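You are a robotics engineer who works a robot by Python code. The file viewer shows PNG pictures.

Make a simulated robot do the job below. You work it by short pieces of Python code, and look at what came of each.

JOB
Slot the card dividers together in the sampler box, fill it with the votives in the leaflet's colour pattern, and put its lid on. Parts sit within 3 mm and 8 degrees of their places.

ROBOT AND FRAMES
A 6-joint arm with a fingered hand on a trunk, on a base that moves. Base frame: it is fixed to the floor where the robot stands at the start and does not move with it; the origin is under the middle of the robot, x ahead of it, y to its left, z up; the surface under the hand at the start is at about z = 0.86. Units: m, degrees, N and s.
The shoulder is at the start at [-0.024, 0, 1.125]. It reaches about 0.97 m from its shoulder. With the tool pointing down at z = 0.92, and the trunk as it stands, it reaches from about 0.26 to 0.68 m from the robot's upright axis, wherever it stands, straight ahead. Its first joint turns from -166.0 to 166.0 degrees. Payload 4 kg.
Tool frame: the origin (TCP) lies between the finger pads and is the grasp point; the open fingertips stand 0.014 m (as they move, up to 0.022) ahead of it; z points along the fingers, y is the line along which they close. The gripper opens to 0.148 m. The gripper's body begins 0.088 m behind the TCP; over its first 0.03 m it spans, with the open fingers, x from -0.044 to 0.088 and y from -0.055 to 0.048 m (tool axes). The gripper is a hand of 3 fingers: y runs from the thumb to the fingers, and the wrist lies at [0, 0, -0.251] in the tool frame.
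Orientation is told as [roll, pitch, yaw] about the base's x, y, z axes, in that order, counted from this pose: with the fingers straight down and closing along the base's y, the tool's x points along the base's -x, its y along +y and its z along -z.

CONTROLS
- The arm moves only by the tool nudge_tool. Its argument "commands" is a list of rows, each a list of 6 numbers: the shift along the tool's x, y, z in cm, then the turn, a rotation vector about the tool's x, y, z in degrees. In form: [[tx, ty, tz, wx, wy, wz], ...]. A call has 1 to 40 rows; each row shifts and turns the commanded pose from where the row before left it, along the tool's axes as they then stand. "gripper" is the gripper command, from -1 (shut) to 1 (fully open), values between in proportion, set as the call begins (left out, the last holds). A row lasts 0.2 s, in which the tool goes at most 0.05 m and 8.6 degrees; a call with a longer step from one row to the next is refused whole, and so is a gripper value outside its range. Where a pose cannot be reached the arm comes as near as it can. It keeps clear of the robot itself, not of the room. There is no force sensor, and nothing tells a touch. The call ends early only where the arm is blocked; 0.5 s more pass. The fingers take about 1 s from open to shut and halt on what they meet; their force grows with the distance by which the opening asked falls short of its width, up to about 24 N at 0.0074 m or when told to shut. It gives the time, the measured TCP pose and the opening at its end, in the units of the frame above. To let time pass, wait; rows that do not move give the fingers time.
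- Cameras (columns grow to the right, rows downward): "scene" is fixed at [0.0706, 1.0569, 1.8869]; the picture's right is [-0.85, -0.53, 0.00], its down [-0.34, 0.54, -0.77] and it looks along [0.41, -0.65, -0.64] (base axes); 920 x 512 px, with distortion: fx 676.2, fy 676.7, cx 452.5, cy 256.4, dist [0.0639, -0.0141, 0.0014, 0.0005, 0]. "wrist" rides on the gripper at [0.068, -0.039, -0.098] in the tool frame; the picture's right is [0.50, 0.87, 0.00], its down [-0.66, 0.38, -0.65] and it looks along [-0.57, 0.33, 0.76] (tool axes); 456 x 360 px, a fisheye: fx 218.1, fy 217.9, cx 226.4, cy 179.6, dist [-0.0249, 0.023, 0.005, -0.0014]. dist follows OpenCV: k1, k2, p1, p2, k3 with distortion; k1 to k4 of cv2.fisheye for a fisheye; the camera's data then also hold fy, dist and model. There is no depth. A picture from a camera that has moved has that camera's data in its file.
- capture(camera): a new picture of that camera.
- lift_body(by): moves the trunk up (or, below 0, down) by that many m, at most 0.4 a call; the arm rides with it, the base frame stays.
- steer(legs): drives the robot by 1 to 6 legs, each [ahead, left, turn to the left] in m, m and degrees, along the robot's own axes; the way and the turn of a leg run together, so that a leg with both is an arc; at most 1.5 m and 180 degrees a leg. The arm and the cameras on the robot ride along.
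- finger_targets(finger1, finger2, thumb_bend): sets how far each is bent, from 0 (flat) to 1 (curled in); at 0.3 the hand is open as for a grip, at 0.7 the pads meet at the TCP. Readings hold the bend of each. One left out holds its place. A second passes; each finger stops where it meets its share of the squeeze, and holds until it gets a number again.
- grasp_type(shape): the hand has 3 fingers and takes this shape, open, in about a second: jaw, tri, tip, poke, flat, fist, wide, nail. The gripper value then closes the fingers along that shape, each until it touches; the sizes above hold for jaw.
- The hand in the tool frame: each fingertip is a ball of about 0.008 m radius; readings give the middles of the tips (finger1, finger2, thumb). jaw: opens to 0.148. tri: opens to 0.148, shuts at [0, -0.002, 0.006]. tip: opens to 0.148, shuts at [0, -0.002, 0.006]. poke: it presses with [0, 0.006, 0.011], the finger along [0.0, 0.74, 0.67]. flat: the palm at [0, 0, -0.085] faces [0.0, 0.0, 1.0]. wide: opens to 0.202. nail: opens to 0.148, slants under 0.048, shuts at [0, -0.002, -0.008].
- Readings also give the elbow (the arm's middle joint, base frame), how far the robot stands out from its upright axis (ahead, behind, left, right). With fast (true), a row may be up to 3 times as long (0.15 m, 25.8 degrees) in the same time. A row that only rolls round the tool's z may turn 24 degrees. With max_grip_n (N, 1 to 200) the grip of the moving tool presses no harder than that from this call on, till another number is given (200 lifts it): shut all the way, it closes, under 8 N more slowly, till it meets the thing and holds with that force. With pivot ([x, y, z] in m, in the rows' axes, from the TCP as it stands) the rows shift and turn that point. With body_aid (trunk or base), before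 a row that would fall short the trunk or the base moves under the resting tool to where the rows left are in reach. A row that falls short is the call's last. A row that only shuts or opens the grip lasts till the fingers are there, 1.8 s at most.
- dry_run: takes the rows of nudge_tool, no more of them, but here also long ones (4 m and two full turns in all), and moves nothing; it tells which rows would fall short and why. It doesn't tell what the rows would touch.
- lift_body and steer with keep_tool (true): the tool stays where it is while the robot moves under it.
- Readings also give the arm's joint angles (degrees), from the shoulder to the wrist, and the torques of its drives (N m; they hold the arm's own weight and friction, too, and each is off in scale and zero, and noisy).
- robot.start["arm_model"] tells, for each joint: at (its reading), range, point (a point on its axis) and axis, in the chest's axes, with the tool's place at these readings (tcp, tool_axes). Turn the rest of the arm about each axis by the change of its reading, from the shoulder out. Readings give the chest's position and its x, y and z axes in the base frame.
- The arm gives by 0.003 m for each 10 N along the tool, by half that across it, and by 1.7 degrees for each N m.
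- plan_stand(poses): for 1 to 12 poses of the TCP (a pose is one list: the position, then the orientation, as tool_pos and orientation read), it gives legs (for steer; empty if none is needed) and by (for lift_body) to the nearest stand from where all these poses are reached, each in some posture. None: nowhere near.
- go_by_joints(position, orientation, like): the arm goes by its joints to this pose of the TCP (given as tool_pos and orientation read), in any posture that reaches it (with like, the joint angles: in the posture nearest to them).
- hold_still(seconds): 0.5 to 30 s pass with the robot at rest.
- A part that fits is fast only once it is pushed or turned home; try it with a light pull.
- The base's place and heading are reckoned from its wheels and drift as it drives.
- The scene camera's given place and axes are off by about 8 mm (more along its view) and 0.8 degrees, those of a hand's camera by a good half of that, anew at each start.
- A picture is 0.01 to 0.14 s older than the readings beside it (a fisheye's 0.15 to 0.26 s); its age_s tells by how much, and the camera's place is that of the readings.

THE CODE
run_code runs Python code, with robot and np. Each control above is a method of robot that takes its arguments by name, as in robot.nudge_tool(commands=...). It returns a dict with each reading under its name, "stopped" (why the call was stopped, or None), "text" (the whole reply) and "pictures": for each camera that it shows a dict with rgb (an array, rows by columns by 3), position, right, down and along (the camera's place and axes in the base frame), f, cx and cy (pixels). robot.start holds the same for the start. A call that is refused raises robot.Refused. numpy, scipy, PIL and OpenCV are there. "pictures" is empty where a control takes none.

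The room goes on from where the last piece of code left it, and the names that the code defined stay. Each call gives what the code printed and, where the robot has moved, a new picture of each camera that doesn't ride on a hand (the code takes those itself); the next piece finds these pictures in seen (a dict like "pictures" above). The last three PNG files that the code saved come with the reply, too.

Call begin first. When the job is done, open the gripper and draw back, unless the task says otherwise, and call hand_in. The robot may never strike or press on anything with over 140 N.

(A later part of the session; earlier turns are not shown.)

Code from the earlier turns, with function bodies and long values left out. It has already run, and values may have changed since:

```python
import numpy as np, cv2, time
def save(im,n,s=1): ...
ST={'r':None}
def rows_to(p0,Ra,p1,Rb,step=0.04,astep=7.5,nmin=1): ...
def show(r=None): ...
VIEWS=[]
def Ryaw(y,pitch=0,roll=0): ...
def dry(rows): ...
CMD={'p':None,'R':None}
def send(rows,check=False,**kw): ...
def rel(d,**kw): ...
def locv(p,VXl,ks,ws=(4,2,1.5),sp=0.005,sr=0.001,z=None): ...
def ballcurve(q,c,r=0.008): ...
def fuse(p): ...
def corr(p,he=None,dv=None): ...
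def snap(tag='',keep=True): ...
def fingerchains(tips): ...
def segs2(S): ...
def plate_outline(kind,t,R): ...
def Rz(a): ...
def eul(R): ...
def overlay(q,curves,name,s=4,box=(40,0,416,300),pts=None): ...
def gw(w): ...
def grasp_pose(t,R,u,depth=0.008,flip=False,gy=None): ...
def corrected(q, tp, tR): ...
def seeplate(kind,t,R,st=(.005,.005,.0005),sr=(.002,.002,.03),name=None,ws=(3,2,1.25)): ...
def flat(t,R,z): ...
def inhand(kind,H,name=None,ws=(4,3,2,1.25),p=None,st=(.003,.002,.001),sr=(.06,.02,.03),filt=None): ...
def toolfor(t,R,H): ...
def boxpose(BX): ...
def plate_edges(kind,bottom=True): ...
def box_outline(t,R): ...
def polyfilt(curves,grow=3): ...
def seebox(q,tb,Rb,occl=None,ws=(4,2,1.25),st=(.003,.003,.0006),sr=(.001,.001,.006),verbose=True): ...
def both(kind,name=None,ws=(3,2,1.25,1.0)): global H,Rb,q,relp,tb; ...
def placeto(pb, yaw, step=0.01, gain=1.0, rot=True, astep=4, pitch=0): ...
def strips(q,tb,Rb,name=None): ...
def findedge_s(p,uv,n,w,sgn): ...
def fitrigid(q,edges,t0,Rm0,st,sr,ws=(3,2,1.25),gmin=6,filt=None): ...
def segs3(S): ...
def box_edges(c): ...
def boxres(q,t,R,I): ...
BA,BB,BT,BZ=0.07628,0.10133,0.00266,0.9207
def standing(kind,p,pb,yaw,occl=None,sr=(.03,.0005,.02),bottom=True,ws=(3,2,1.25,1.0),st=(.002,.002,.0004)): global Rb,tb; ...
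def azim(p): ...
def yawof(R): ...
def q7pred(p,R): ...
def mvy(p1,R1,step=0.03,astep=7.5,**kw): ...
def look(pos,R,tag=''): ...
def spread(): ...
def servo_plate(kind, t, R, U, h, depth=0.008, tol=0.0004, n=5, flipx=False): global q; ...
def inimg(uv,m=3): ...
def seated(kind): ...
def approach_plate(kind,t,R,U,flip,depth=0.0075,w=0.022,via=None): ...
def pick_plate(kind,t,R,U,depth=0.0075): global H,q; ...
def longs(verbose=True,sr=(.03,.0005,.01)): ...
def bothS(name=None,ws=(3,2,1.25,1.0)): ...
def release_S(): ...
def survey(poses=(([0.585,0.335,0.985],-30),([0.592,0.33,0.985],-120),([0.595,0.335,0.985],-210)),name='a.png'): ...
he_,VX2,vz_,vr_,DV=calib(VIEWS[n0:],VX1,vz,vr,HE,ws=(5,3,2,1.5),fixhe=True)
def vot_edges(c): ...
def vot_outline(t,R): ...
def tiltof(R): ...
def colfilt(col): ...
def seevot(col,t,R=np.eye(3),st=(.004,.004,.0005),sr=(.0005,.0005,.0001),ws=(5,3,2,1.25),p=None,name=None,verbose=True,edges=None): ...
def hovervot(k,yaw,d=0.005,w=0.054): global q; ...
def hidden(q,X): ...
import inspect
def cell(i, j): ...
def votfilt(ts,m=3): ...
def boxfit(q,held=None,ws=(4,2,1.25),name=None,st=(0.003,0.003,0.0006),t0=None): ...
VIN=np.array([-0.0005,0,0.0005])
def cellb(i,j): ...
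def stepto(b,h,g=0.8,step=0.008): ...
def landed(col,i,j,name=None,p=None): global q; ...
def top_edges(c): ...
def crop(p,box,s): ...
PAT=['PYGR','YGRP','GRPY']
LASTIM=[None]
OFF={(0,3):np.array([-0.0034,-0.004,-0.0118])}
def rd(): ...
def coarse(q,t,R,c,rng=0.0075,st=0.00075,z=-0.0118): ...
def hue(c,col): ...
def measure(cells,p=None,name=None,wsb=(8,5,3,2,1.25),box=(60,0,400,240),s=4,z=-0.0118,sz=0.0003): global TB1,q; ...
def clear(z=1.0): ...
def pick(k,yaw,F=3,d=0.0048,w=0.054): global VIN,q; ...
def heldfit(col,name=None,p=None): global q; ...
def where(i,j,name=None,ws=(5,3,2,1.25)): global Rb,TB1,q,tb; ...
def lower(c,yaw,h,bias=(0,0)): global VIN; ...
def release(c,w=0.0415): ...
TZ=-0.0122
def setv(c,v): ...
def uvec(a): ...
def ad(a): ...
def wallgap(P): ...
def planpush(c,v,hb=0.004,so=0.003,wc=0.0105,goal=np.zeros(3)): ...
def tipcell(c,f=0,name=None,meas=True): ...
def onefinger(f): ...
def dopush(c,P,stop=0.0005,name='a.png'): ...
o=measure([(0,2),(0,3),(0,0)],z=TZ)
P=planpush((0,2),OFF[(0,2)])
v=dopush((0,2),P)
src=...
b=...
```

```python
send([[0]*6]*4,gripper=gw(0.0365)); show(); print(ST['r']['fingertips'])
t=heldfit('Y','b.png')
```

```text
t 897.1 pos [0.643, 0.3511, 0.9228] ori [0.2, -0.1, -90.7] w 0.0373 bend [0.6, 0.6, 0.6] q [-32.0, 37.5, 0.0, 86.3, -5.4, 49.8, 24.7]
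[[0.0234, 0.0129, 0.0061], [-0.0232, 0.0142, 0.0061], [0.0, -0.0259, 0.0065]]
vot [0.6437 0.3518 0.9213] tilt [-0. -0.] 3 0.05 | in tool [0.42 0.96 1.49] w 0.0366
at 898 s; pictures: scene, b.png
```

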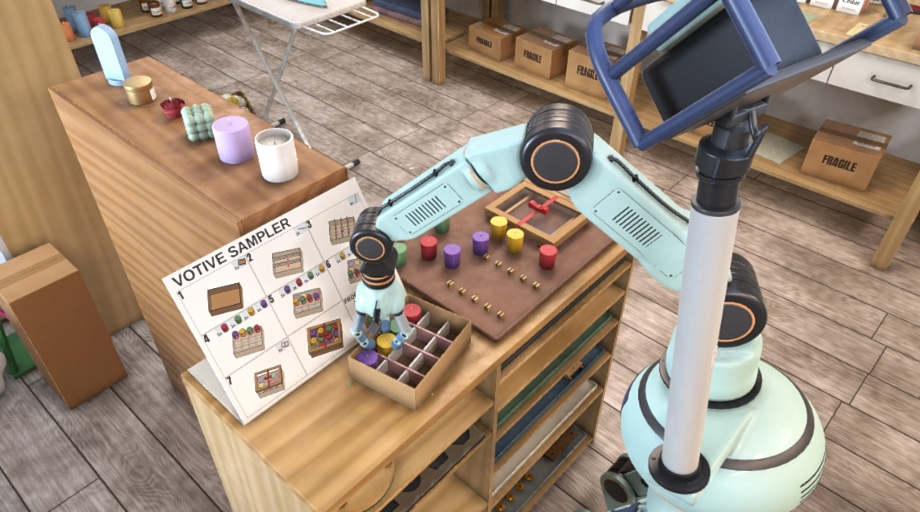

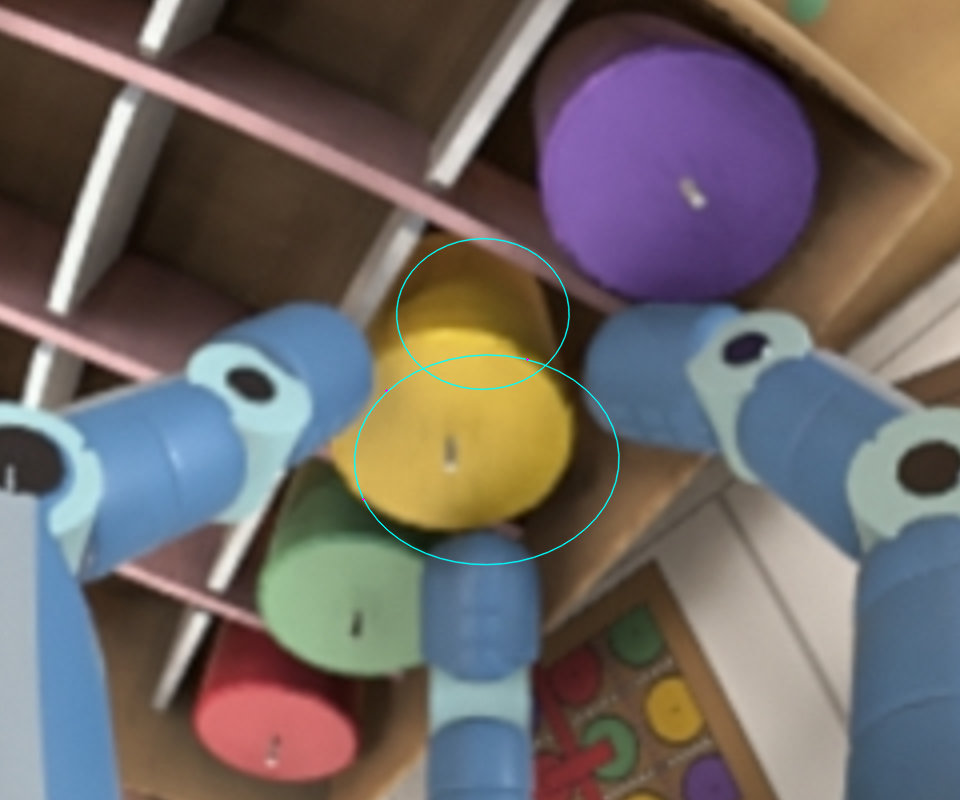

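```python
o=measure([(0,1)],VIEWS[-1],z=TZ)
def after(c,others=()):
    rel([0,0,0.02],step=0.006,check=False); rel([0,0,0.04],step=0.015)
    o=measure([c]+list(others),z=TZ,name='b.png'); setv(c,o[c]); return o
def fix(c,tol=0.0015,n=2):
    for k in range(n):
        if np.hypot(*OFF[c][:2])<tol: break
        P=planpush(c,OFF[c])
        if P is None or abs(P['da'])>45: print('no plan',P); break
        dopush(c,P)
    print('RESULT',c,(OFF[c]*1000).round(1))
after((0,1),[(0,0),(0,2)]); fix((0,1))
```

```text
box [0.5959 0.3263 0.9204] [-0.01 -0.   -0.53] 119 0.24 [0.11 0.1  0.11 0.05 0.06 0.08]
   Y (0, 1) [ -5.3  -5.7 -12.2] |7.8| 27 0.19
box [0.5963 0.3264 0.9204] [ 0.   -0.   -0.69] 149 0.22 [0.09 0.13 0.15 0.05 0.06 0.09]
   Y (0, 1) [ -5.4  -5.1 -12.1] |7.4| 45 0.24
   P (0, 0) [  0.6   0.  -12.1] |0.6| 45 0.11
   G (0, 2) [ -1.3  -0.4 -12.2] |1.3| 30 0.16
push (0, 1) from -137 da 0 finger 0 yaw 30
   ball [-27.6 -25.9  61.5] vot [ -5.2  -4.3 -12.2] box [0.5963 0.3269 0.921 ] -0.51 bend 0.6 [-19.8  -6.5]
   ball [-27.5 -25.5  11.5] vot [ -5.1  -3.9 -12.2] box [0.5961 0.3267 0.9208] -0.53 bend 0.6 [-20.7  -6.7]
   ball [-27.5 -25.5  -0.2] vot [ -5.3  -4.3 -12.1] box [0.5961 0.3269 0.9204] -0.63 bend 0.6 [-20.7  -6.2]
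   ball [-26.5 -24.9  -8.1] vot [ -5.1  -3.9 -12.1] box [0.5961 0.328  0.9212] -0.62 bend 0.6 [-21.4  -6.1]
   ball [-26.3 -23.4  -8.1] vot [ -5.2  -3.5 -12.2] box [0.5963 0.3274 0.9209] -0.62 bend 0.6 [-21.1  -6.3]
   ball [-24.7 -22.6  -8. ] vot [ -4.4  -3.3 -12.2] box [0.5965 0.3268 0.9207] -0.59 bend 0.6 [-21.   -5.9]
   ball [-22.8 -21.5  -8.4] vot [ -2.7  -2.2 -12.2] box [0.5957 0.3271 0.9202] -0.6 bend 0.6 [-21.8  -6. ]
   ball [-21.4 -19.6  -7.7] vot [ -1.5  -1.  -12.1] box [0.5954 0.328  0.9201] -0.58 bend 0.6 [-21.   -6.5]
   ball [-20.1 -19.   -8.3] vot [  0.   -0.1 -12.2] box [0.5965 0.3275 0.9211] -0.54 bend 0.6 [-20.8  -6.2]
   ball [-21.8 -20.2  39.3] vot [ -0.4  -0.4 -12.1] box [0.5964 0.3275 0.9205] -0.53 bend 0.6 [-20.2  -6.5]
RESULT (0, 1) [ -0.4  -0.4 -12.1]
at 921 s; pictures: scene, b.png, a.png
```

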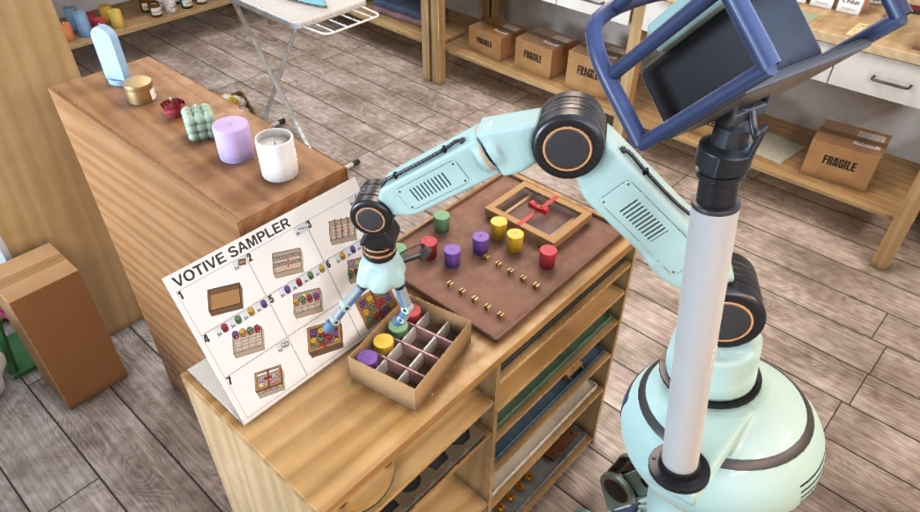

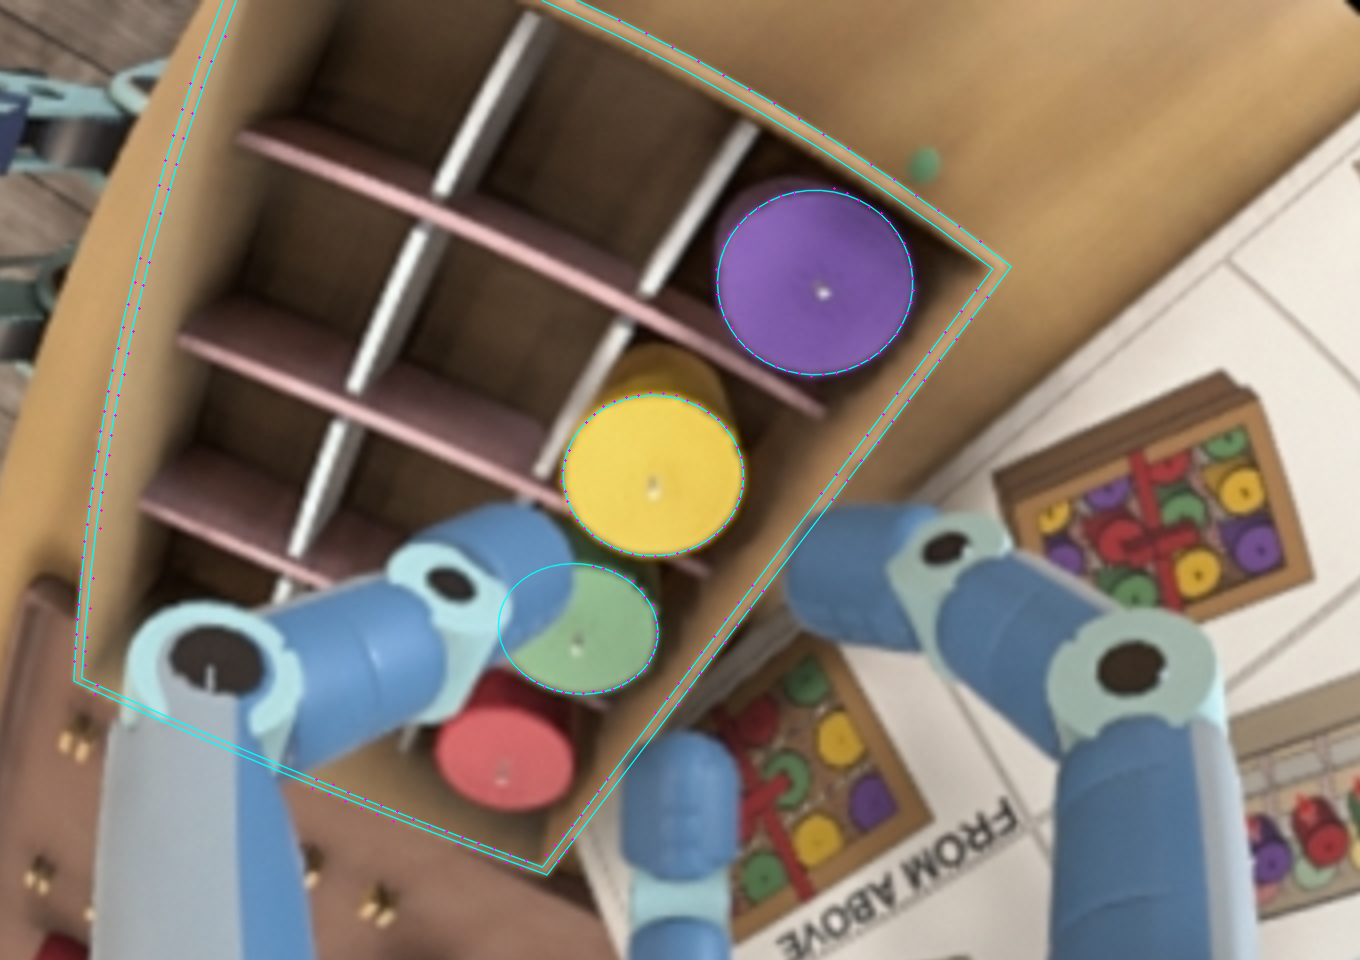

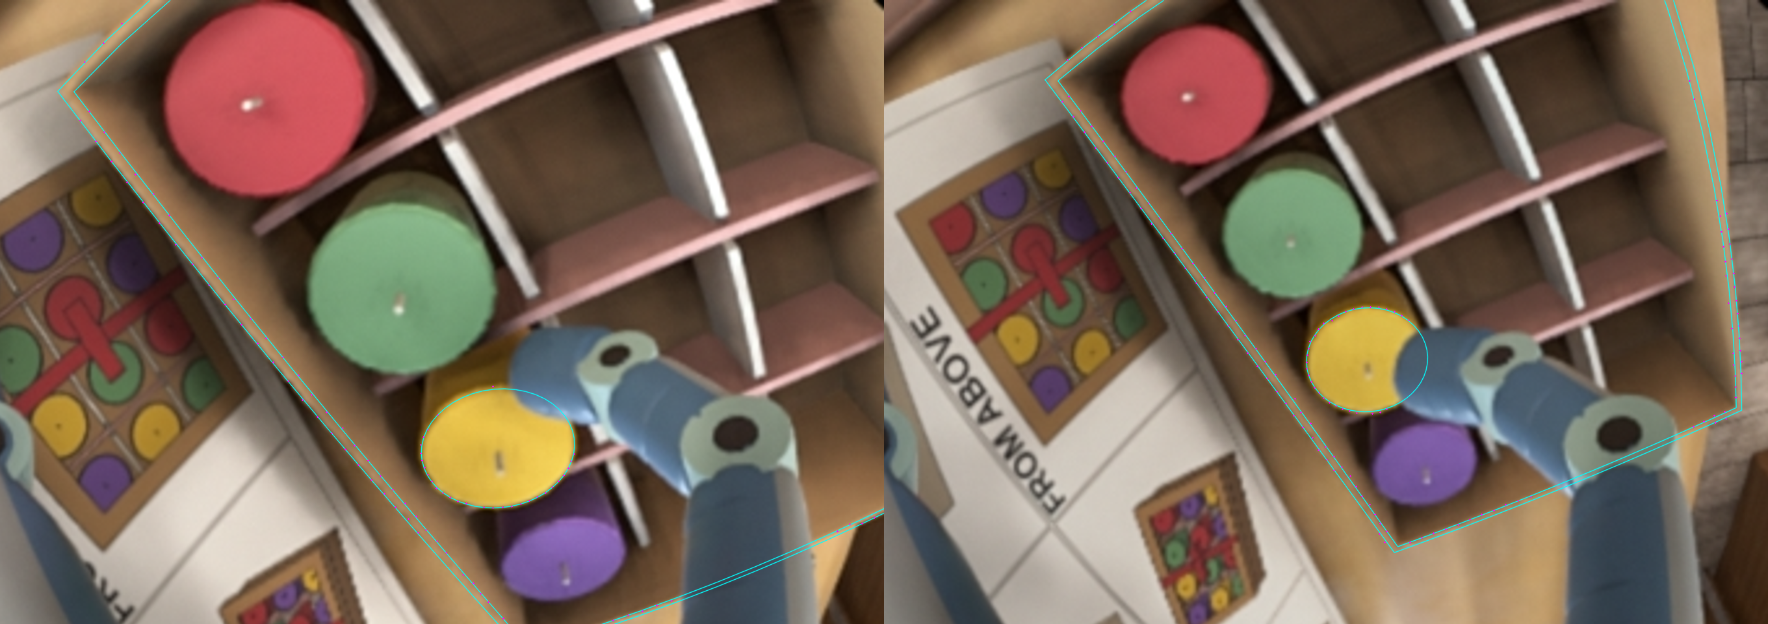

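```python
import io,contextlib
def quiet(f,*a,**k):
    s=io.StringIO()
    try:
        with contextlib.redirect_stdout(s): r=f(*a,**k)
    except BaseException:
        print(s.getvalue()); raise
    print('\n'.join(s.getvalue().splitlines()[-k.get('_n',3):])); return r
def deeper(c,b,bias,tops):
    bias=np.r_[bias,0]
    for h in tops:
        stepto(b,h,0.6,0.002); b=where(*c,'a.png')-bias; print('     ',ST['r']['bend'],ST['r']['joint torques'][1:4:2])
    heldfit(PAT[c[0]][c[1]],'b.png',p=VIEWS[-1]); print(ST['r']['fingertips']); return b
t=quiet(pick,6,-90,F=3)
bias=(-0.002,0.0028)
b=quiet(lower,(1,3),-60.6,0.007,bias=bias)
b=deeper((1,3),b,bias,(0.002,-0.002,-0.005))
```

```text
vot [0.6749 0.0418 0.9114] tilt [-0.  0.] 42 0.32 | in tool [0.52 1.42 1.29] w 0.0357
t 936.2 pos [0.6736, 0.0417, 0.912] ori [-0.2, 0.1, -89.8] w 0.0357 bend [0.6, 0.61, 0.61] q [-0.1, 38.2, 0.0, 84.9, 0.0, 49.6, -11.2]
vot [0.6757 0.0426 0.9207] tilt [-0.  0.] 31 0.25 | in tool [0.87 1.59 1.16] w 0.0357
  votive top in cell [-2.7  3.   6. ] ori [-0.2, 0.1, -60.3] w 0.0352
vot [0.5923 0.2541 0.9277] tilt [0. 0.] 39 0.17 | in tool [0.82 1.36 0.8 ] w 0.0352
[[0.0235, 0.0142, 0.0063], [-0.0229, 0.0128, 0.0063], [-0.0005, -0.0246, 0.0062]]
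box [0.5969 0.3261 0.9213] [ 0.02 -0.   -1.01] 58 0.32 [0.54 0.23 0.33 0.06 0.06 0.15]
  votive top in cell [-2.7  2.7  2.9] ori [-0.2, 0.1, -60.3] w 0.0357
      [0.6, 0.61, 0.61] [-18.06, -5.57]
box [0.5973 0.3262 0.9206] [ 0.01  0.   -1.01] 58 0.35 [0.64 0.28 0.4  0.06 0.06 0.15]
  votive top in cell [-2.9  3.1 -1.6] ori [-0.2, 0.0, -60.3] w 0.0358
      [0.6, 0.61, 0.61] [-18.32, -5.63]
box [0.599  0.325  0.9208] [ 0.01 -0.   -0.95] 57 0.35 [0.9  0.41 0.57 0.06 0.06 0.16]
  votive top in cell [-4.   4.1 -2.7] ori [0.0, -0.3, -60.2] w 0.0351
      [0.6, 0.61, 0.61] [-16.43, -4.49]
vot [0.5929 0.2546 0.9191] tilt [-0.  0.] 35 0.19 | in tool [1.41 0.88 0.2 ] w 0.0351
[[0.0243, 0.0138, 0.0063], [-0.0214, 0.0131, 0.0058], [-0.0005, -0.0246, 0.0062]]
at 953 s; pictures: scene, a.png, b.png
```

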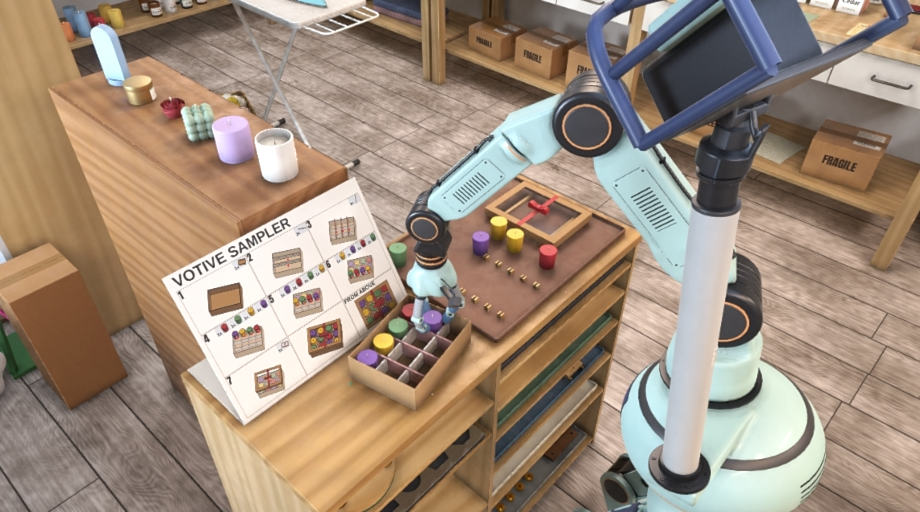

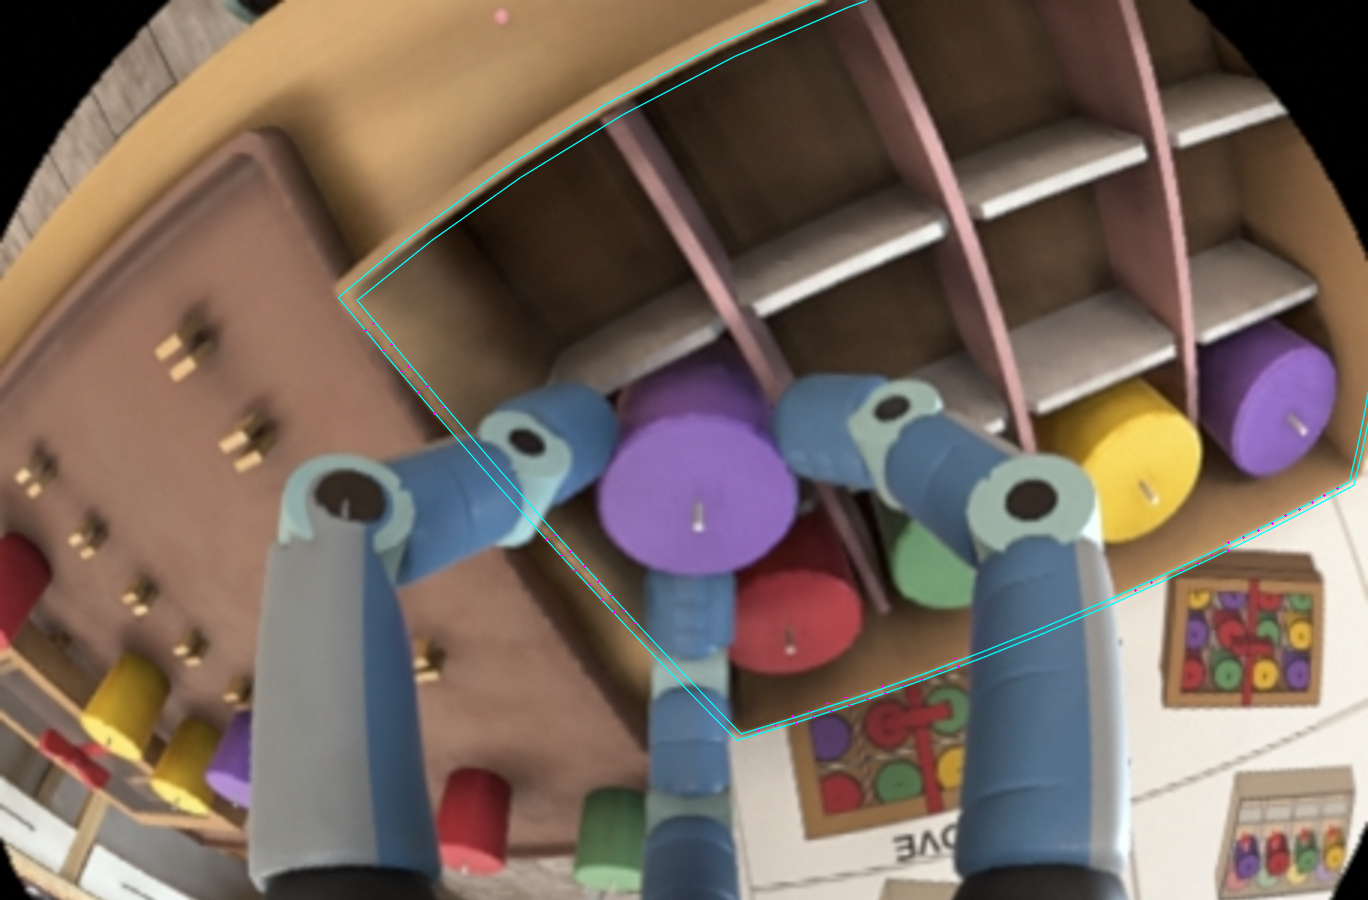

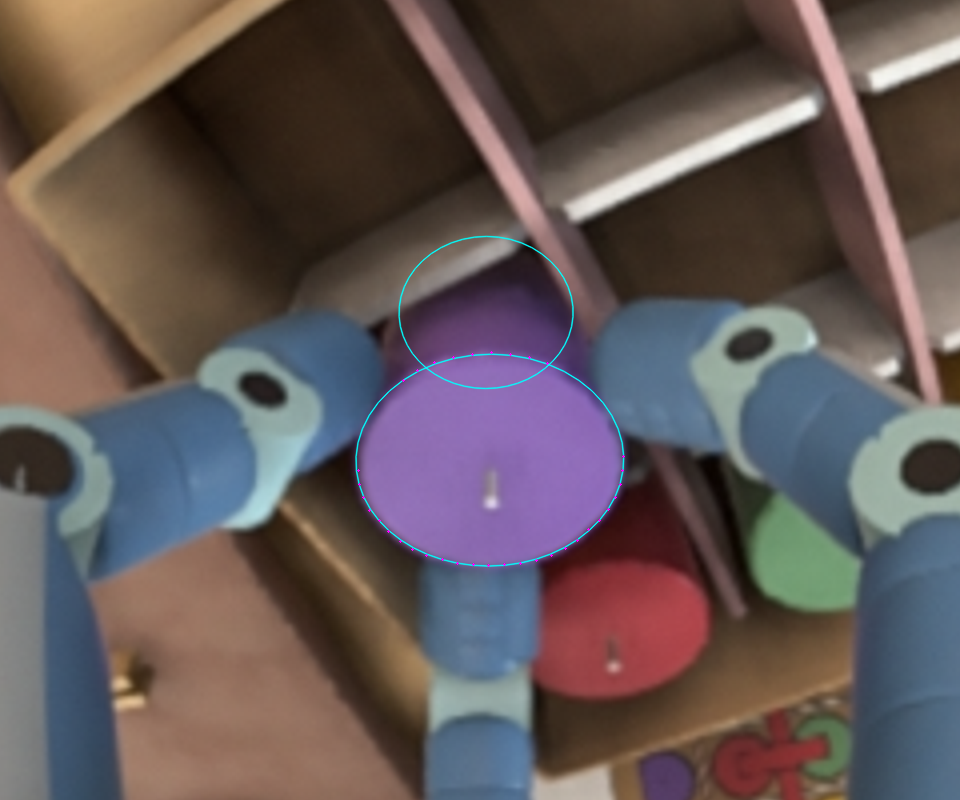

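```python
rel([0,0,0.0022],step=0.001,check=False); b=where(1,3,ws=(3,2,1.25)); print(ST['r']['joint torques'][1:4:2])
v=release((1,3),w=0.041)
o=after((1,3),[(0,3),(0,2)])
```

```text
box [0.597  0.3254 0.9207] [ 0.01  0.   -0.99] 55 0.29 [0.88 0.41 0.57 0.06 0.06 0.15]
  votive top in cell [-1.9  3.7 -2.3] ori [-0.2, -0.1, -60.3] w 0.0353
[-18.1, -5.29]
box [0.5974 0.3254 0.9208] [ 0.02  0.   -0.84] 58 0.31 [0.65 0.29 0.4  0.05 0.06 0.15]
   P (1, 3) [ -2.    4.  -12.1] |4.5| 30 0.14
t 956.1 pos [0.5929, 0.2538, 0.9206] ori [-0.1, -0.1, -60.2] w 0.0392 bend [0.59, 0.59, 0.59] q [-23.2, 28.3, 0.0, 104.2, -4.6, 40.7, -14.4]
box [0.5965 0.3256 0.9208] [ 0.01  0.02 -0.36] 103 0.24 [0.14 0.13 0.17 0.06 0.06 0.11]
   P (1, 3) [ -2.1   3.6 -12.2] |4.2| 45 0.25
   R (0, 3) [  0.3   0.9 -12.2] |0.9| 32 0.11
   G (0, 2) [ -1.3   0.5 -12.2] |1.4| 16 0.13
at 959 s; pictures: scene, a.png, b.png
```

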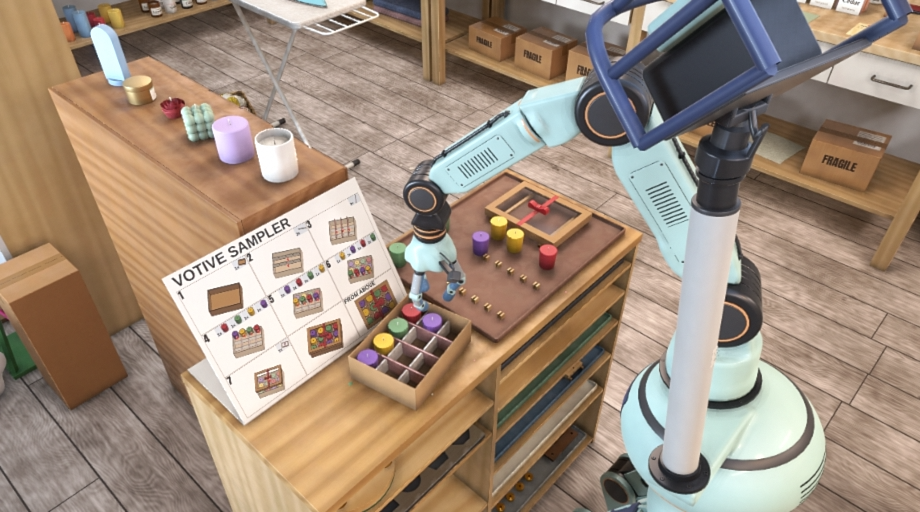

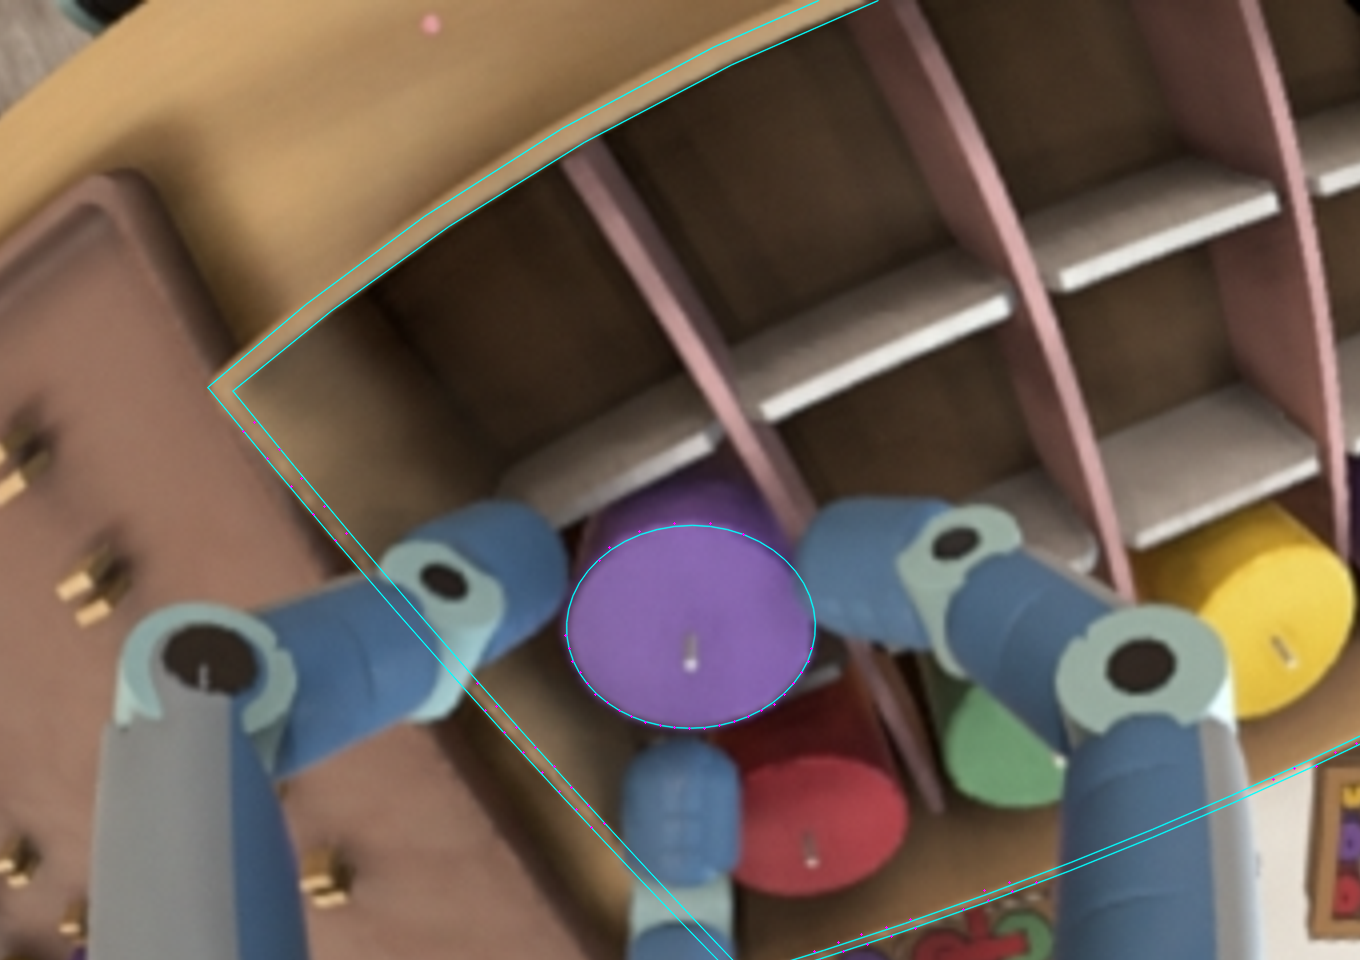

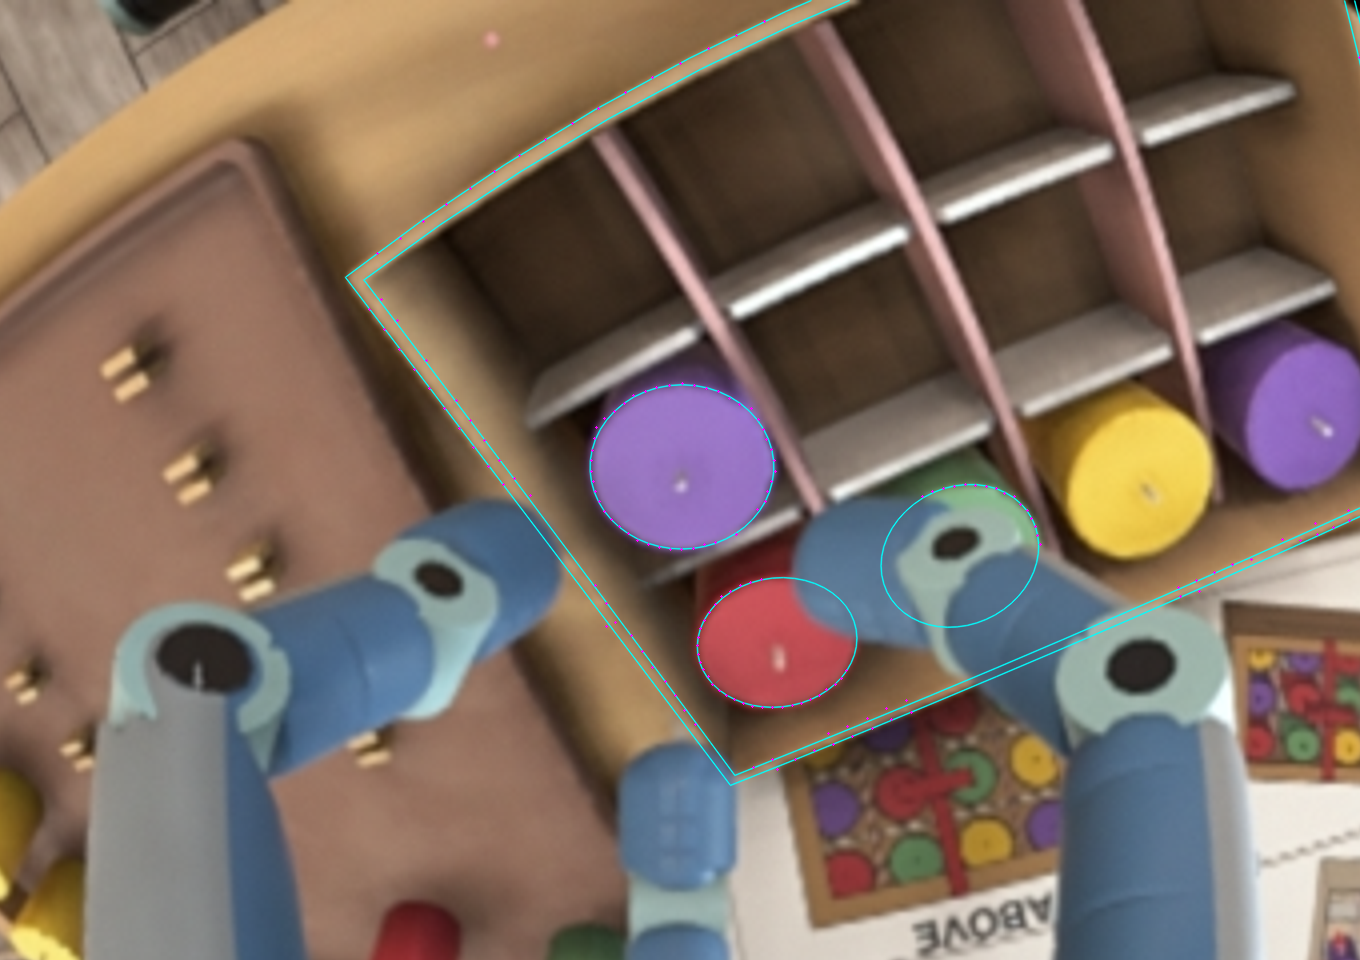

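```python
quiet(fix,(1,3))
i1=LASTIM[0]
t=quiet(pick,10,-30,F=3)
save(i1,'b.png')
```

```text
ball [-14.   22.9  -8.1] vot [  0.1   0.5 -12.2] box [0.5969 0.3262 0.922 ] -0.46 bend 0.6 [-17.7  -5.6]
   ball [-14.3  23.6  39.7] vot [  0.1   0.1 -12.2] box [0.5966 0.3271 0.92  ] -0.41 bend 0.6 [-17.6  -5.7]
RESULT (1, 3) [  0.1   0.1 -12.2]
vot [ 0.5739 -0.0821  0.9119] tilt [-0. -0.] 52 0.18 | in tool [ 0.67 -0.59  1.  ] w 0.0348
t 991.9 pos [0.5759, -0.0811, 0.913] ori [-0.1, -0.1, -29.7] w 0.0348 bend [0.6, 0.61, 0.6] q [15.5, 31.6, 0.0, 98.4, 3.0, 42.6, -89.0]
vot [ 0.5749 -0.0816  0.9211] tilt [ 0. -0.] 38 0.16 | in tool [ 0.27 -0.12  1.24] w 0.0366
at 994 s; pictures: scene, a.png, b.png
```

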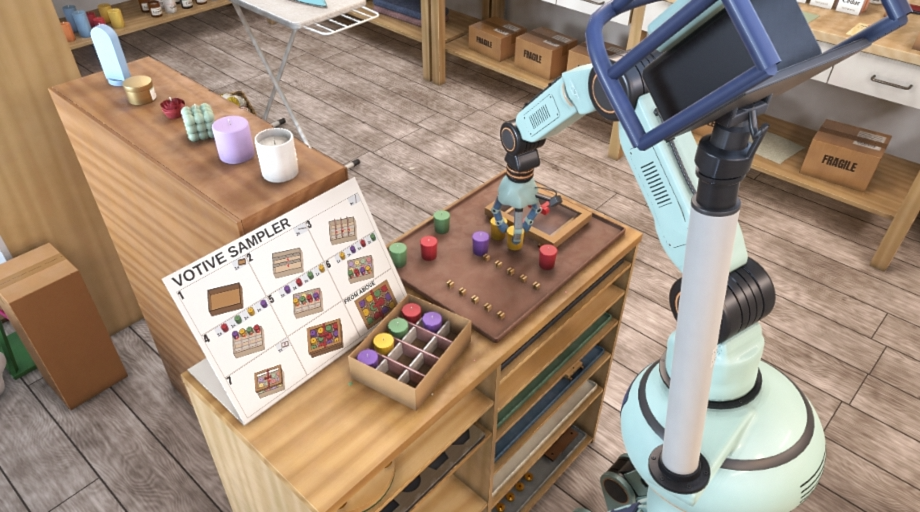

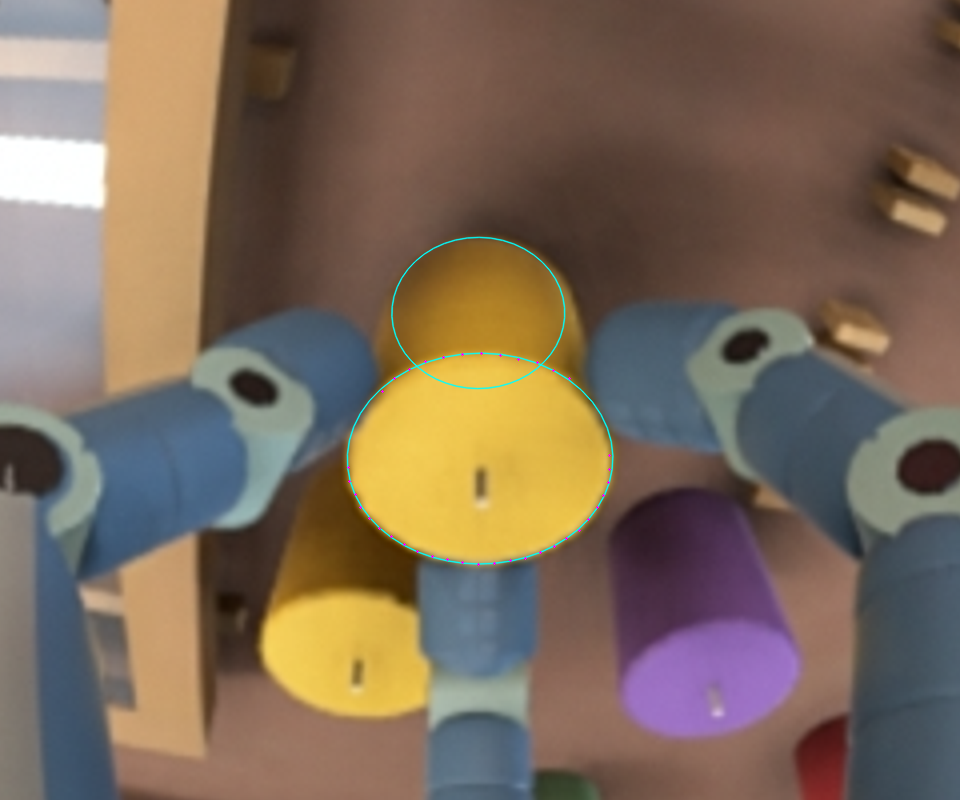

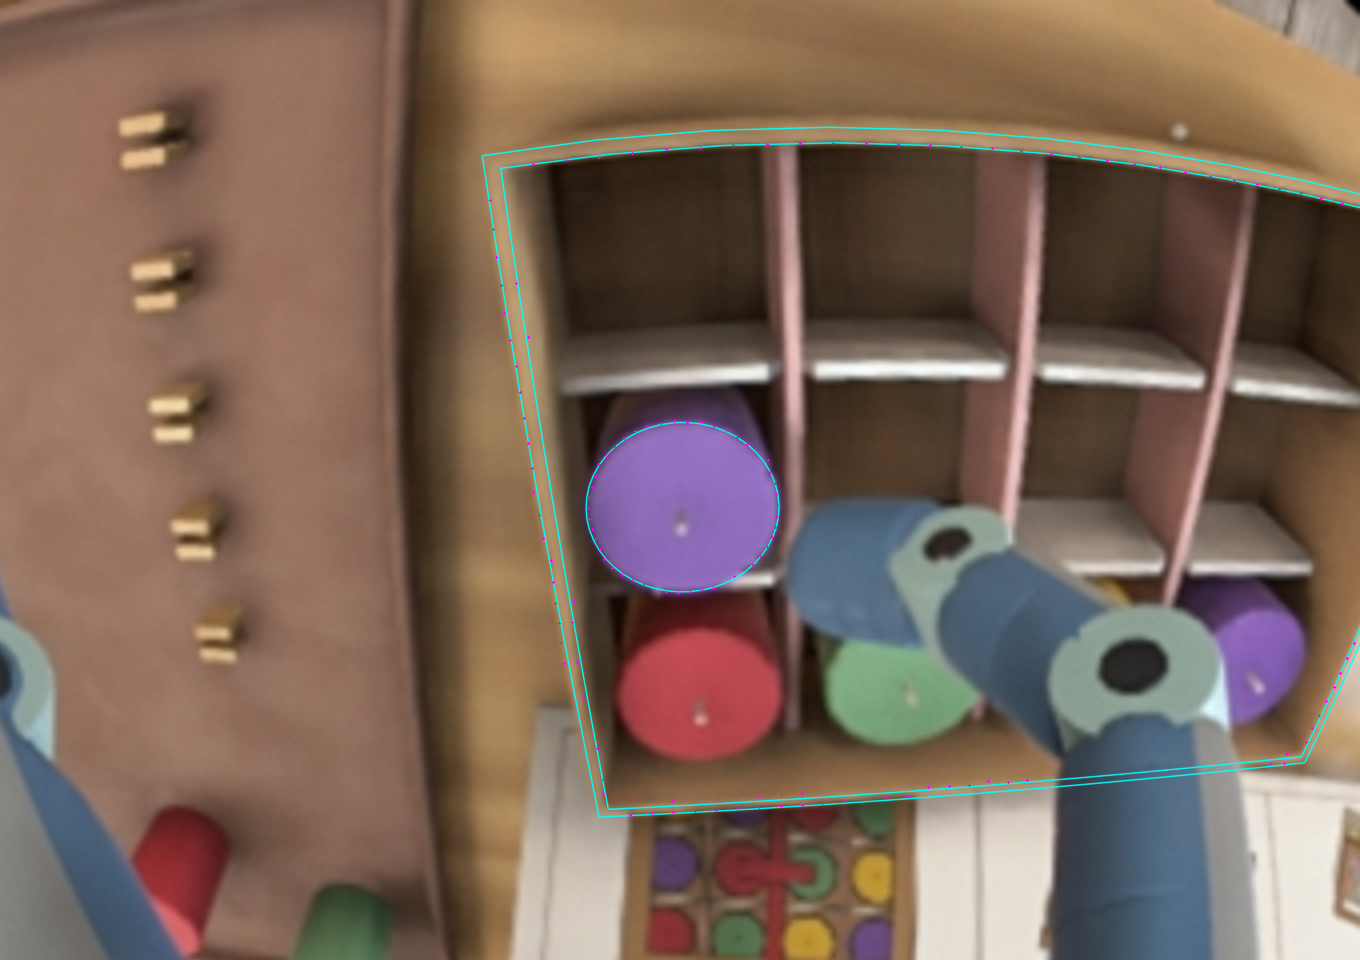

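```python
tb,Rb=np.r_[0.5965,0.3266,BZ],Rz(-0.55)
bias=(-0.0015,-0.0028)
b=quiet(lower,(1,0),-0.6,0.007,bias=bias)
b=deeper((1,0),b,bias,(0.002,-0.0015))
v=release((1,0),w=0.041)
o=after((1,0),[(0,0),(0,1)])
quiet(fix,(1,0))
```

```text
votive top in cell [-1.9 -3.   6.3] ori [-0.1, 0.1, -0.8] w 0.0348
vot [0.5942 0.3996 0.9275] tilt [-0. -0.] 36 0.12 | in tool [ 1.34 -0.5   0.3 ] w 0.0348
[[0.0229, 0.0124, 0.0067], [-0.0218, 0.0126, 0.0054], [0.0002, -0.026, 0.0061]]
box [0.5959 0.3273 0.9208] [-0.   -0.01 -0.49] 66 0.34 [0.14 0.18 0.15 0.06 0.06 0.13]
  votive top in cell [-2.6 -3.5  2.8] ori [-0.1, 0.1, -0.8] w 0.0351
      [0.6, 0.61, 0.6] [-20.58, -6.07]
box [0.5969 0.3277 0.921 ] [-0.   -0.   -0.45] 57 0.36 [0.16 0.24 0.18 0.06 0.06 0.15]
  votive top in cell [-1.6 -3.7 -1.1] ori [0.1, 0.1, -0.6] w 0.0351
      [0.6, 0.61, 0.6] [-18.97, -5.76]
vot [0.5953 0.399  0.9208] tilt [-0. -0.] 37 0.19 | in tool [ 1.39 -0.72 -0.16] w 0.0351
[[0.0223, 0.0134, 0.006], [-0.0218, 0.0126, 0.0054], [0.0002, -0.026, 0.0061]]
box [0.5968 0.3285 0.9211] [-0.   -0.01 -0.45] 60 0.34 [0.15 0.21 0.17 0.06 0.06 0.14]
   Y (1, 0) [  0.2  -2.1 -12.1] |2.2| 29 0.17
t 1011.3 pos [0.5971, 0.3998, 0.9208] ori [0.1, 0.0, -0.7] w 0.0409 bend [0.59, 0.59, 0.59] q [-38.4, 35.3, 0.0, 92.4, -6.5, 46.6, -57.9]
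box [0.5963 0.3272 0.92  ] [-0.01 -0.   -0.63] 132 0.27 [0.14 0.11 0.14 0.06 0.06 0.1 ]
   Y (1, 0) [ -0.9  -1.9 -12. ] |2.2| 44 0.21
   P (0, 0) [  1.4   0.2 -12.2] |1.4| 32 0.2
   Y (0, 1) [ -0.   -0.8 -12.2] |0.8| 19 0.06
   ball [-12.1 -23.4  -7.8] vot [ -0.9   0.8 -12.1] box [0.5956 0.3275 0.9209] -0.67 bend 0.6 [-20.8  -6.2]
   ball [-13.3 -25.3  39.1] vot [ -1.    0.6 -12.1] box [0.5965 0.3286 0.9206] -0.58 bend 0.6 [-19.4  -6.7]
RESULT (1, 0) [ -1.    0.6 -12.1]
at 1031 s; pictures: scene, b.png, a.png
```

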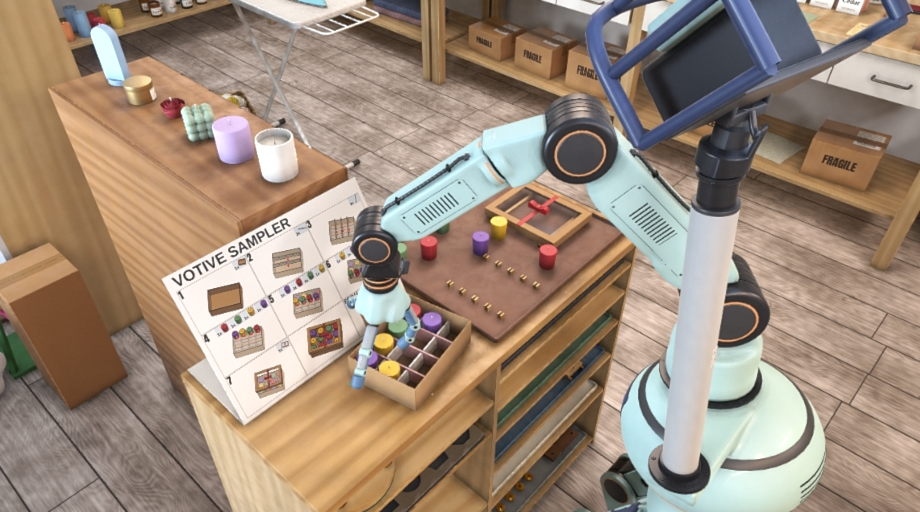

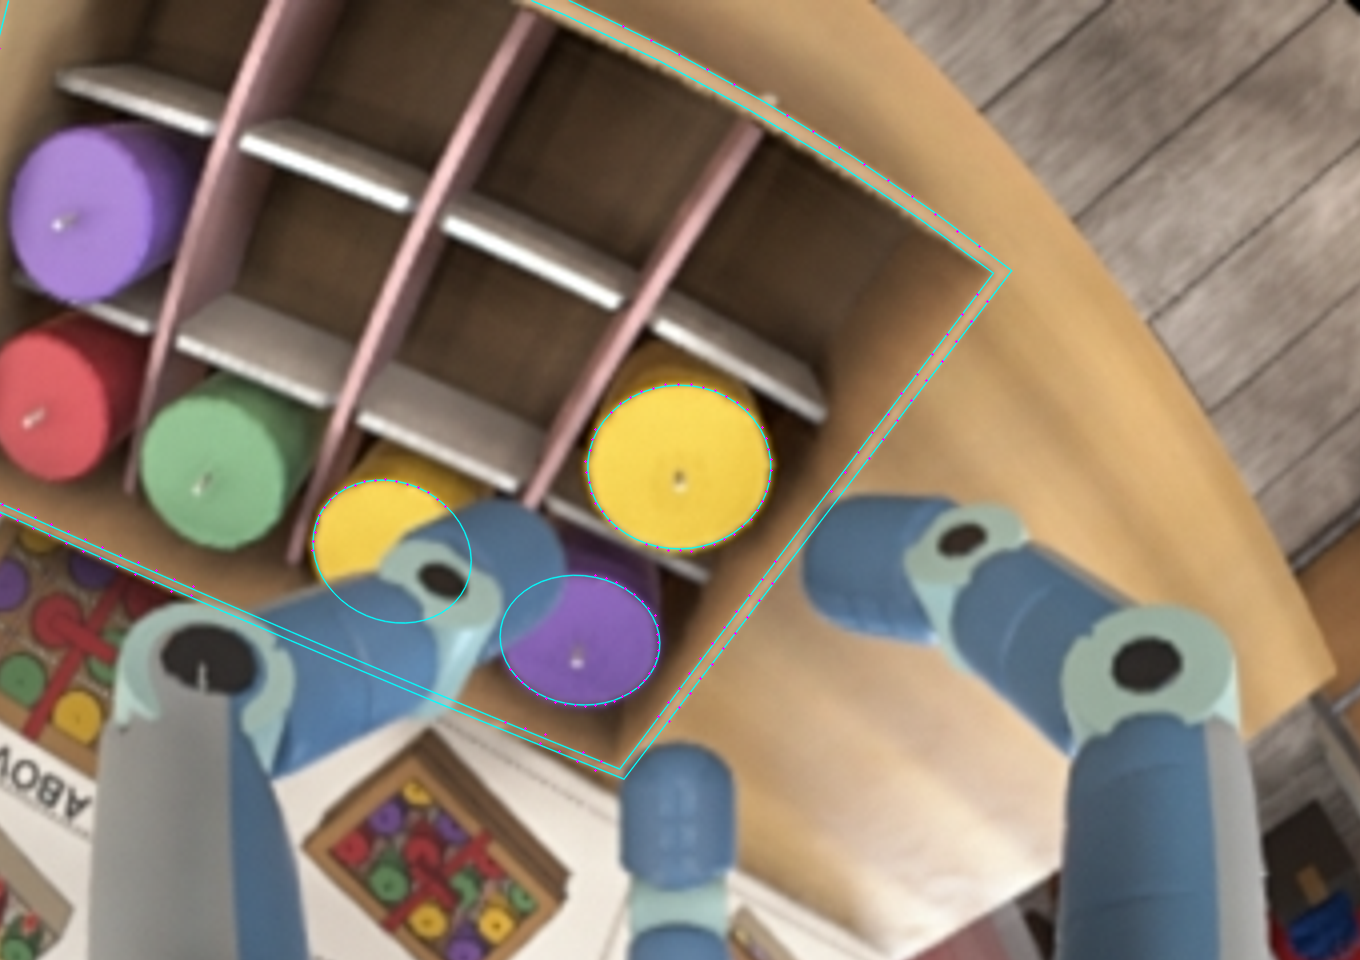

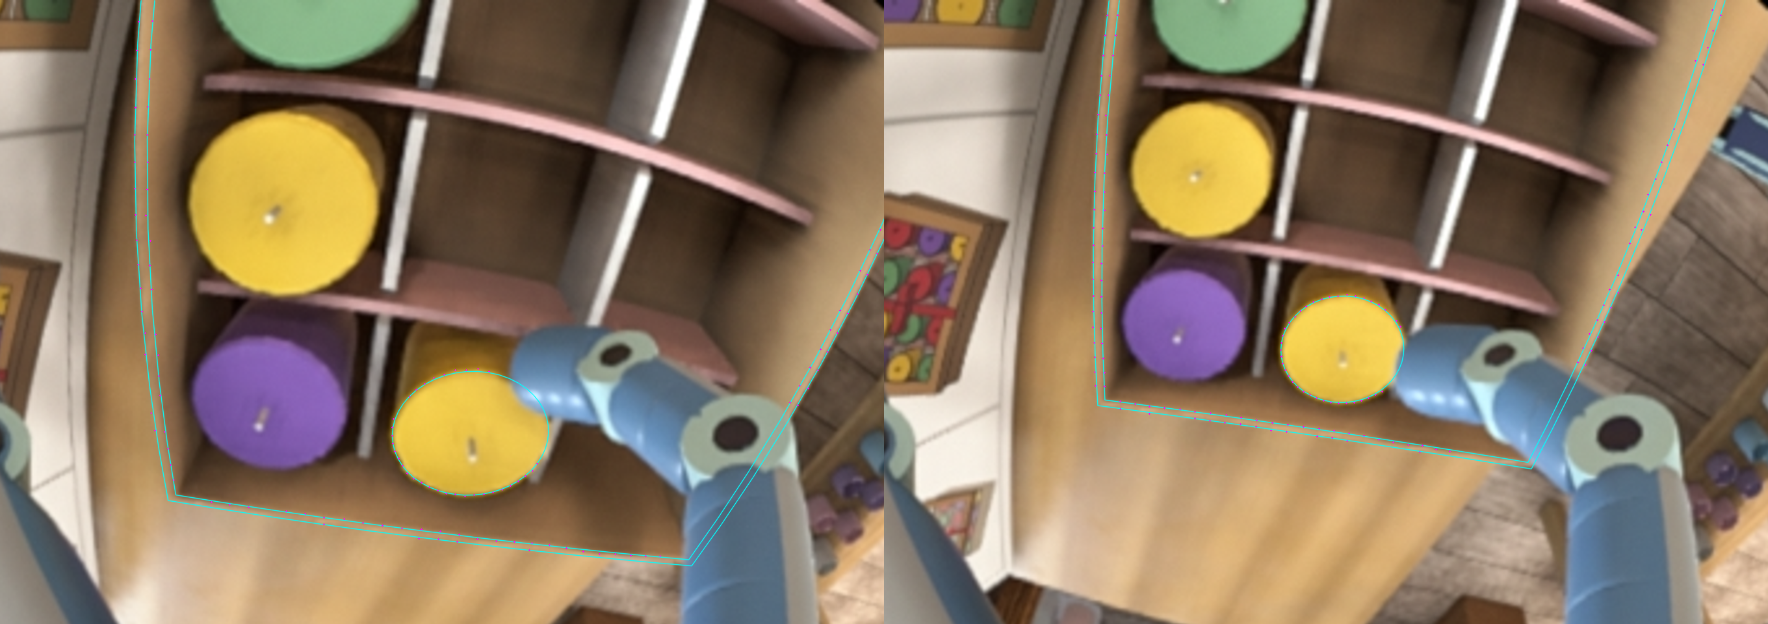

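```python
print(dry(rows_to(CMD['p'],CMD['R'],np.r_[VX2[0],0.997],Ryaw(0),0.04,7.5)+[[0,0,4.3,0,0,0]]*2))
t=quiet(pick,0,0,F=3)
```

```text
(True, 'every row is in reach\nfingertips at the last pose, as now bent (base frame): [[0.755, 0.114, 0.9], [0.876, 0.158, 0.919], [0.779, -0.011, 0.919]]')
vot [0.7807 0.1004 0.9121] tilt [-0. -0.] 41 0.11 | in tool [ 0.04 -0.22  0.89] w 0.0343
t 1045.8 pos [0.781, 0.1008, 0.9131] ori [0.0, 0.1, 0.1] w 0.0343 bend [0.61, 0.6, 0.6] q [-6.8, 54.4, 0.0, 51.7, -1.0, 66.5, -94.2]
vot [0.7807 0.1003 0.9231] tilt [ 0. -0.] 36 0.14 | in tool [ 0.09 -0.07  0.97] w 0.0346
at 1047 s; pictures: scene, a.png
```

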